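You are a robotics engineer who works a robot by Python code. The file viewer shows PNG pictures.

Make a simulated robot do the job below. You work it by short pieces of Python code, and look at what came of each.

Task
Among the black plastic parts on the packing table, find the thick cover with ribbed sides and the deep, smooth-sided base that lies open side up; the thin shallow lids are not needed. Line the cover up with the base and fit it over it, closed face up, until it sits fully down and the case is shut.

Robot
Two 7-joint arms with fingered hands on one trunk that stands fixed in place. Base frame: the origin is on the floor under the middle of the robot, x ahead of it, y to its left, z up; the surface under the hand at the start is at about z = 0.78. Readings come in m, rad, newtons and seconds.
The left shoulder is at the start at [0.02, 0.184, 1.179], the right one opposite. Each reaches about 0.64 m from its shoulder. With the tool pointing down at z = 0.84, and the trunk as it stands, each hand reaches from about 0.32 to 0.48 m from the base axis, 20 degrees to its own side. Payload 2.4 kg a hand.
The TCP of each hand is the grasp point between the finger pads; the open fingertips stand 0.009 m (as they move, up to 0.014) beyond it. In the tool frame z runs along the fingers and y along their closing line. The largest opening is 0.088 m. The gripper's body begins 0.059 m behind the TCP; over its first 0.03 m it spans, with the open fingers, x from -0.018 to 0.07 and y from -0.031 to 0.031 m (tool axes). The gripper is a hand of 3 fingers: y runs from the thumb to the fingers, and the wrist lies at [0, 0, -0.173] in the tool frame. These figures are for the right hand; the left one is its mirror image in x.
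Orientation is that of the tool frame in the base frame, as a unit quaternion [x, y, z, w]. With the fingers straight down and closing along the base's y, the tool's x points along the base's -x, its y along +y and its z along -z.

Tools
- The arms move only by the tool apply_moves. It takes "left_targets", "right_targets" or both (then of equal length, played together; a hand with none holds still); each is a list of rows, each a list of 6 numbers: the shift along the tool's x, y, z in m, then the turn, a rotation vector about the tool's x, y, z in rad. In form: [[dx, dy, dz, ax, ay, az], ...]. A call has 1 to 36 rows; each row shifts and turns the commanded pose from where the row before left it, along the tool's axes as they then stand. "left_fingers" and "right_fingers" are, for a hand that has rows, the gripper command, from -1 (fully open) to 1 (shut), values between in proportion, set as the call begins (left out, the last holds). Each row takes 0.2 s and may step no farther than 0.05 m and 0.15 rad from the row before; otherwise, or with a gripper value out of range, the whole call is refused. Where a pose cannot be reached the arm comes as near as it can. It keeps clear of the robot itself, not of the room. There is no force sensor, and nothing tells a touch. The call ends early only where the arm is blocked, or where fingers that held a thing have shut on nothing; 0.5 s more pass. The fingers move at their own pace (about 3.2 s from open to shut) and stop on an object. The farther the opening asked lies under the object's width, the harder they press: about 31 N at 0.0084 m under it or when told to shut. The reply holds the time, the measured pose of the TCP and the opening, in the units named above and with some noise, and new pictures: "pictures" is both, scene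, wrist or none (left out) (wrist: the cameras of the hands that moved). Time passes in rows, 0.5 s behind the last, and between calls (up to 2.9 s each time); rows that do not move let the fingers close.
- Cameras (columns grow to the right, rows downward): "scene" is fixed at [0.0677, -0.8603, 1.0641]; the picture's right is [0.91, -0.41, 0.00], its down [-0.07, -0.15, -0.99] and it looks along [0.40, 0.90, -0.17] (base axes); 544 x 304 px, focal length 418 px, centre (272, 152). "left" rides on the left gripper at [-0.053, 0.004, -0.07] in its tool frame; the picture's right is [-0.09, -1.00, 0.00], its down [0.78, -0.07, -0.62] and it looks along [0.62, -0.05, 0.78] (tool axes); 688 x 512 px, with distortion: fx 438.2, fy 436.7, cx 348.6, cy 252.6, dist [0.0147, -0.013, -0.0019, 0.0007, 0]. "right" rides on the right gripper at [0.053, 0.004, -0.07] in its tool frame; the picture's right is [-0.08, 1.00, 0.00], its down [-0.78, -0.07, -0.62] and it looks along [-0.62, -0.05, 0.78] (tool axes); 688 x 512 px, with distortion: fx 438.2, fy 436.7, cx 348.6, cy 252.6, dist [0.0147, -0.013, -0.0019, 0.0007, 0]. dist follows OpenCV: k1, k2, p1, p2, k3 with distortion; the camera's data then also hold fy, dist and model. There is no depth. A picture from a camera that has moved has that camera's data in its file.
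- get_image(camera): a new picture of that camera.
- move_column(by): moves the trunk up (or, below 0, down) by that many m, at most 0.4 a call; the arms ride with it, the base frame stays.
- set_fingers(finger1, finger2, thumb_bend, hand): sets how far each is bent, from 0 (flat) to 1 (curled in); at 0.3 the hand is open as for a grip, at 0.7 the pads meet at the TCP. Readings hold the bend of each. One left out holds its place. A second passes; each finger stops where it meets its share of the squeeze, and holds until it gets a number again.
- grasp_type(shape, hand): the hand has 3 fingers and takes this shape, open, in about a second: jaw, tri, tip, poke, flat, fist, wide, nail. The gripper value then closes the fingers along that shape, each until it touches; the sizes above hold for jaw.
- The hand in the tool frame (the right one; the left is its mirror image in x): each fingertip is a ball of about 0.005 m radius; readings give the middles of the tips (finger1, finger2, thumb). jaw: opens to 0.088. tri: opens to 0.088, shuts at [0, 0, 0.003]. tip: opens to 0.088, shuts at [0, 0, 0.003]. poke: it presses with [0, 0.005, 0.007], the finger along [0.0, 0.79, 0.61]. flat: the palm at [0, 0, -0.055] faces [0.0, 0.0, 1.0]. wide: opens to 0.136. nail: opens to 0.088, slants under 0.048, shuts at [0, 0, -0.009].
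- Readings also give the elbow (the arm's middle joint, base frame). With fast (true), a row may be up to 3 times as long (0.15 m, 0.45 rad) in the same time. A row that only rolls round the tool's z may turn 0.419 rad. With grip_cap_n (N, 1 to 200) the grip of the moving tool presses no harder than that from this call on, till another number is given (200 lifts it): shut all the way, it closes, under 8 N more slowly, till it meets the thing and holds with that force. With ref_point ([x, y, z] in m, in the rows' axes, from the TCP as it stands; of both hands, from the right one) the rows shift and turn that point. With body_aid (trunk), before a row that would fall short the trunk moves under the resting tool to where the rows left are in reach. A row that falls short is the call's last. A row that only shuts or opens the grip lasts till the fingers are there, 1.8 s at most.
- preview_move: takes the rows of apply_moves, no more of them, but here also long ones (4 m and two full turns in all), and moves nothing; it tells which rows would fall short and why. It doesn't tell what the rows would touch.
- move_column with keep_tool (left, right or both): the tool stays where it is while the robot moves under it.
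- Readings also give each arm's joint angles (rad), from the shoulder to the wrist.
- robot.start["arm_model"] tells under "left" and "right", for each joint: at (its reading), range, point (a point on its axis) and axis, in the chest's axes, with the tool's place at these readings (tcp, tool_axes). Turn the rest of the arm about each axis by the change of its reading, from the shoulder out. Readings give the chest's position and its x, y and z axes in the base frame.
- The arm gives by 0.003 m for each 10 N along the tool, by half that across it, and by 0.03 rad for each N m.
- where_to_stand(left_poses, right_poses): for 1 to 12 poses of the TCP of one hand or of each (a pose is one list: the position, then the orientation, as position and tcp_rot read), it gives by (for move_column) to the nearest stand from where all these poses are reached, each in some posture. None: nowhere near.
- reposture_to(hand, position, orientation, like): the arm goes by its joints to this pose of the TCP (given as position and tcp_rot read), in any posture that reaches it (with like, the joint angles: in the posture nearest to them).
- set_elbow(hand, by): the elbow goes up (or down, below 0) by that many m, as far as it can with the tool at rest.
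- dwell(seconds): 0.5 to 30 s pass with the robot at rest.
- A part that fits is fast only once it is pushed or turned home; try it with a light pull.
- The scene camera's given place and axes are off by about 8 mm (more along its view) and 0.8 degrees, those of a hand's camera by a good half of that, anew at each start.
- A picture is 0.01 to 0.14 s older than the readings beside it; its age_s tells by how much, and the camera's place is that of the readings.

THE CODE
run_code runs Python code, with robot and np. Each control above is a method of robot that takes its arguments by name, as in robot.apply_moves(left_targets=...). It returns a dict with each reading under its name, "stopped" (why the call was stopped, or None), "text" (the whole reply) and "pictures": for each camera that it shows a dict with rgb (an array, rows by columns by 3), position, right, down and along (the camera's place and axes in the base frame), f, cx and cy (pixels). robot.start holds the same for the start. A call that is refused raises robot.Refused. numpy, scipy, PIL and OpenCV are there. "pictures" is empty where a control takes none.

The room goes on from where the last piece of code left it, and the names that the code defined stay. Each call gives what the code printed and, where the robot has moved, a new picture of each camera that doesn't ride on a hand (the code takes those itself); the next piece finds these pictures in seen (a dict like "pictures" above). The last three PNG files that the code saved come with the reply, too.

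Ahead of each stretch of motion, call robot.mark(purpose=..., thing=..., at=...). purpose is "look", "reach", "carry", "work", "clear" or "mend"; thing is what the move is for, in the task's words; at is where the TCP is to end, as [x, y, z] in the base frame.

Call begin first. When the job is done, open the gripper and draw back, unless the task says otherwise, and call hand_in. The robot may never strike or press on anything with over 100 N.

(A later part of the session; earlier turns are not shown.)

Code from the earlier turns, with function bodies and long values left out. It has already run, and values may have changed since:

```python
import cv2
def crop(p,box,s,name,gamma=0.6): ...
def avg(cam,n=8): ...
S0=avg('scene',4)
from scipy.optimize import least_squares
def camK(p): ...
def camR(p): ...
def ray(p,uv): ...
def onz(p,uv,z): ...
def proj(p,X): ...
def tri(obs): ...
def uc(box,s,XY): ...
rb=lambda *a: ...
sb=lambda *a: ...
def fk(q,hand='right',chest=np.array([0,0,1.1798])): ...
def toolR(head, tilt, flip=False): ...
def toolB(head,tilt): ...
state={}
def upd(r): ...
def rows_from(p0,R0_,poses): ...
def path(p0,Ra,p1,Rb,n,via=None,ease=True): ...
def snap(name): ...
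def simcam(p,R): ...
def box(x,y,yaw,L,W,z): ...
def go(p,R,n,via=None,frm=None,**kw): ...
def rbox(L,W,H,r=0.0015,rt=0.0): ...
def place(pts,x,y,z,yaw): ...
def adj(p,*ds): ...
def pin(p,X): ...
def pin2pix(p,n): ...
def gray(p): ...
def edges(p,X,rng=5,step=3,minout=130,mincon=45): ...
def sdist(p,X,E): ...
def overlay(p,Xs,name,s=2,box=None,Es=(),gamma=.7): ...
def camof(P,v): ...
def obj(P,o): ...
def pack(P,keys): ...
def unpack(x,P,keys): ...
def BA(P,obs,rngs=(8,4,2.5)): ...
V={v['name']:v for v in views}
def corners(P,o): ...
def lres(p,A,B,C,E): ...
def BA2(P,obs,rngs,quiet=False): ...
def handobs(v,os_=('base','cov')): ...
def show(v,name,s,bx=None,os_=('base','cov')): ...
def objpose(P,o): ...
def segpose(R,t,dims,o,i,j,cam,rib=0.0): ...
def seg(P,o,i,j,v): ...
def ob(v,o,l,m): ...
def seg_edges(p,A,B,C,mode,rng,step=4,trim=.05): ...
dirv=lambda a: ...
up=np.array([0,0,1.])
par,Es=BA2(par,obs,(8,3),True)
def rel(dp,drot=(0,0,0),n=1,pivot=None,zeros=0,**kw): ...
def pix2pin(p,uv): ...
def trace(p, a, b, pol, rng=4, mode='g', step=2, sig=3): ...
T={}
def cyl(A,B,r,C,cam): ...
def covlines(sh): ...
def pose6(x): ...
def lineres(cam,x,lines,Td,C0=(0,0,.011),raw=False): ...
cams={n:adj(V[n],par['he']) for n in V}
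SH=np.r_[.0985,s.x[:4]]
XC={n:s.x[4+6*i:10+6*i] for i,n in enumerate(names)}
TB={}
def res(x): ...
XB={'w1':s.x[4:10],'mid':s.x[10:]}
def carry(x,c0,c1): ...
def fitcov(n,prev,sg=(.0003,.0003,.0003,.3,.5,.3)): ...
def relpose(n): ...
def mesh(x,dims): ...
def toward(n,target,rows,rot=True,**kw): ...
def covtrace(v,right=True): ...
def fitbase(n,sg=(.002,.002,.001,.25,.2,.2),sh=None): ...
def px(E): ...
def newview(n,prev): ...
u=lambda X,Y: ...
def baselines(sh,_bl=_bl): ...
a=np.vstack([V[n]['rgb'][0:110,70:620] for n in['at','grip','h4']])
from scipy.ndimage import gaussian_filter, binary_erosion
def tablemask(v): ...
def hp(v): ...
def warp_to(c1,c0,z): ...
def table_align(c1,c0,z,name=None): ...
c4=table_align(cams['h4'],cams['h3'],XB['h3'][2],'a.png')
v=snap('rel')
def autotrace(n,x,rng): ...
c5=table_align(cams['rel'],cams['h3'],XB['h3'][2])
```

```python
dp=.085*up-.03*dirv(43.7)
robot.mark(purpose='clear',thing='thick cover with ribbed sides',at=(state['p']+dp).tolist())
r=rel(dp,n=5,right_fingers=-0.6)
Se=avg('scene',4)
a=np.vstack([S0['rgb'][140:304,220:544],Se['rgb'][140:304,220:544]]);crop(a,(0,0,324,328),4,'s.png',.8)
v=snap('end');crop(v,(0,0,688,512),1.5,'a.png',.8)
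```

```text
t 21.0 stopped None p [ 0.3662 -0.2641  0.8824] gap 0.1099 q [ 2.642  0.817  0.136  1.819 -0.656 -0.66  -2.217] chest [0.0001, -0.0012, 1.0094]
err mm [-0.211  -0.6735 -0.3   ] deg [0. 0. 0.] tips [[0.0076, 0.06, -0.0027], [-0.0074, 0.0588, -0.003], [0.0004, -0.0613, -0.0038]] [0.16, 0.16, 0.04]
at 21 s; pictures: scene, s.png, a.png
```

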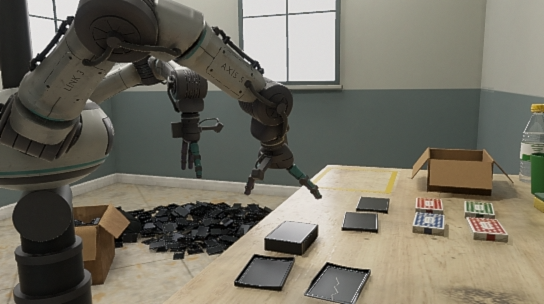

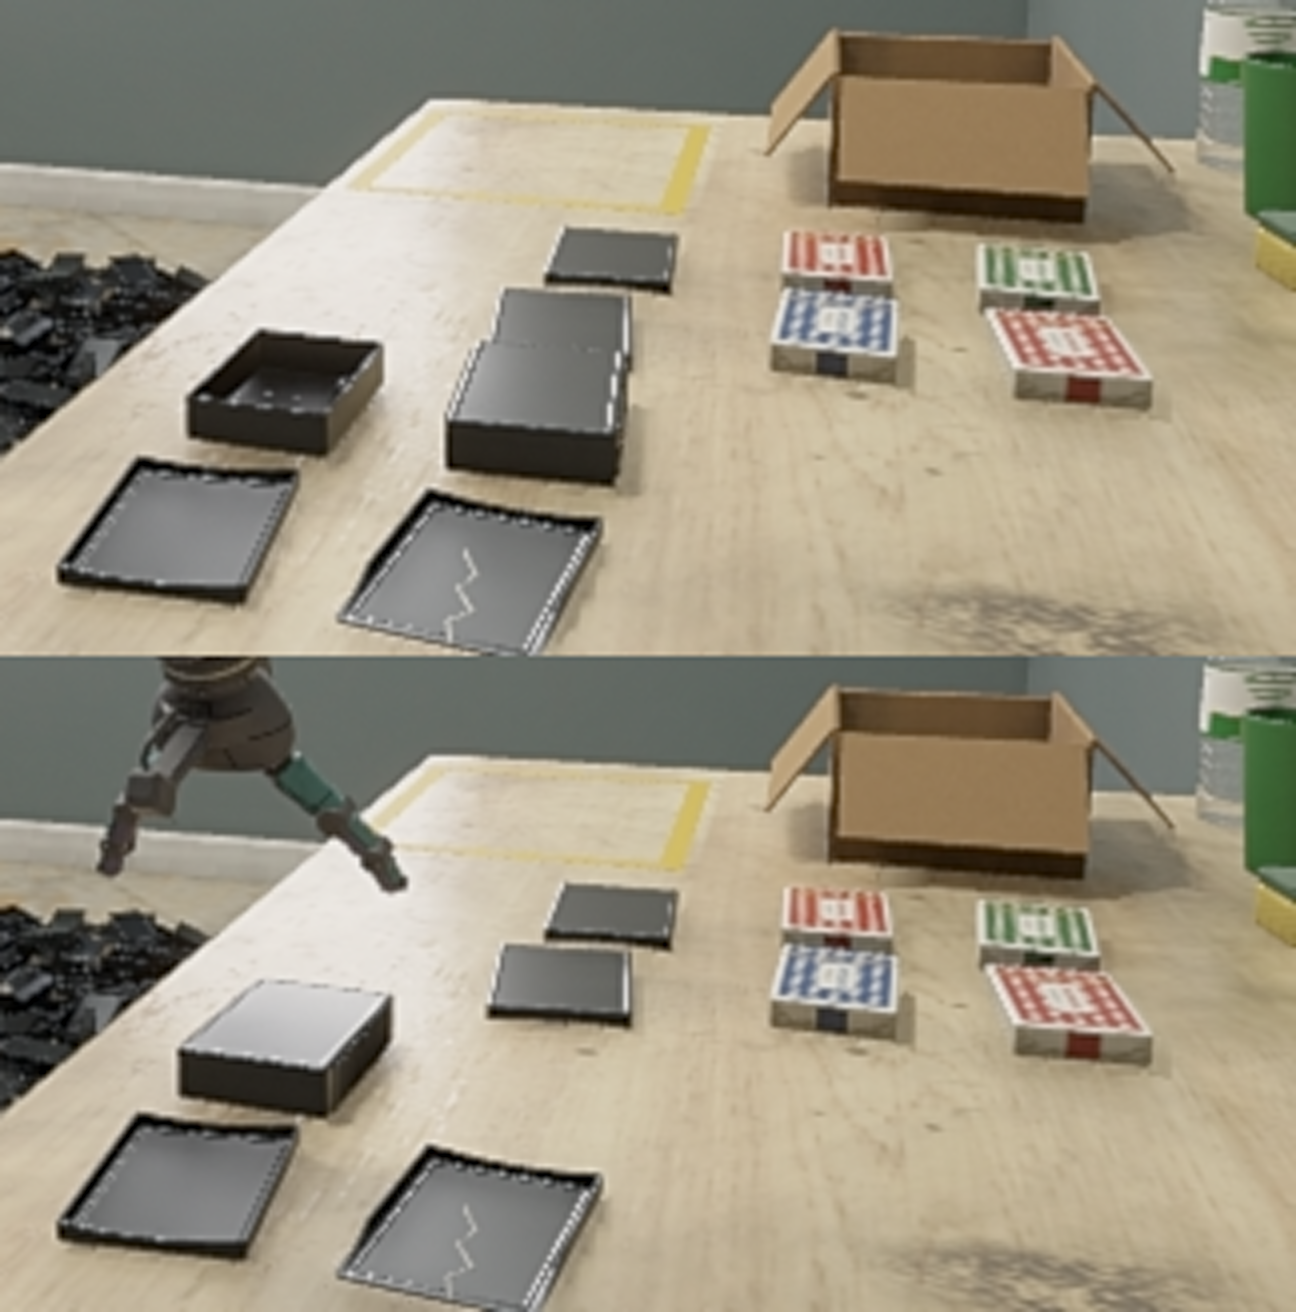

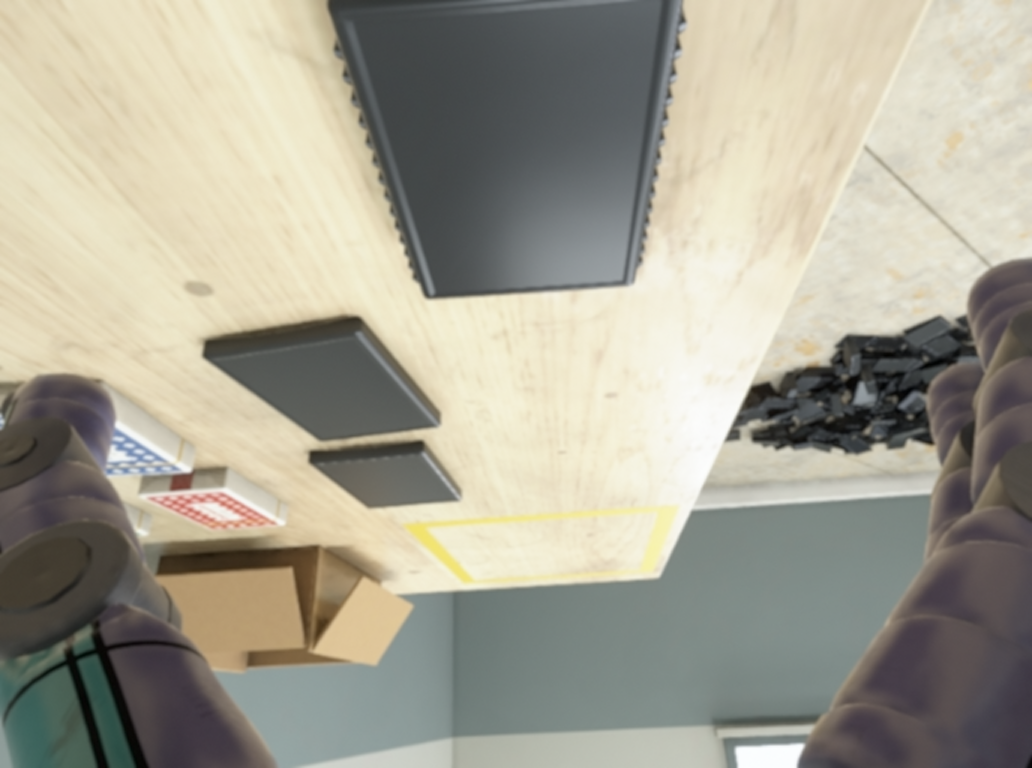

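Request:
hand_in()

```text
Handed in.
```

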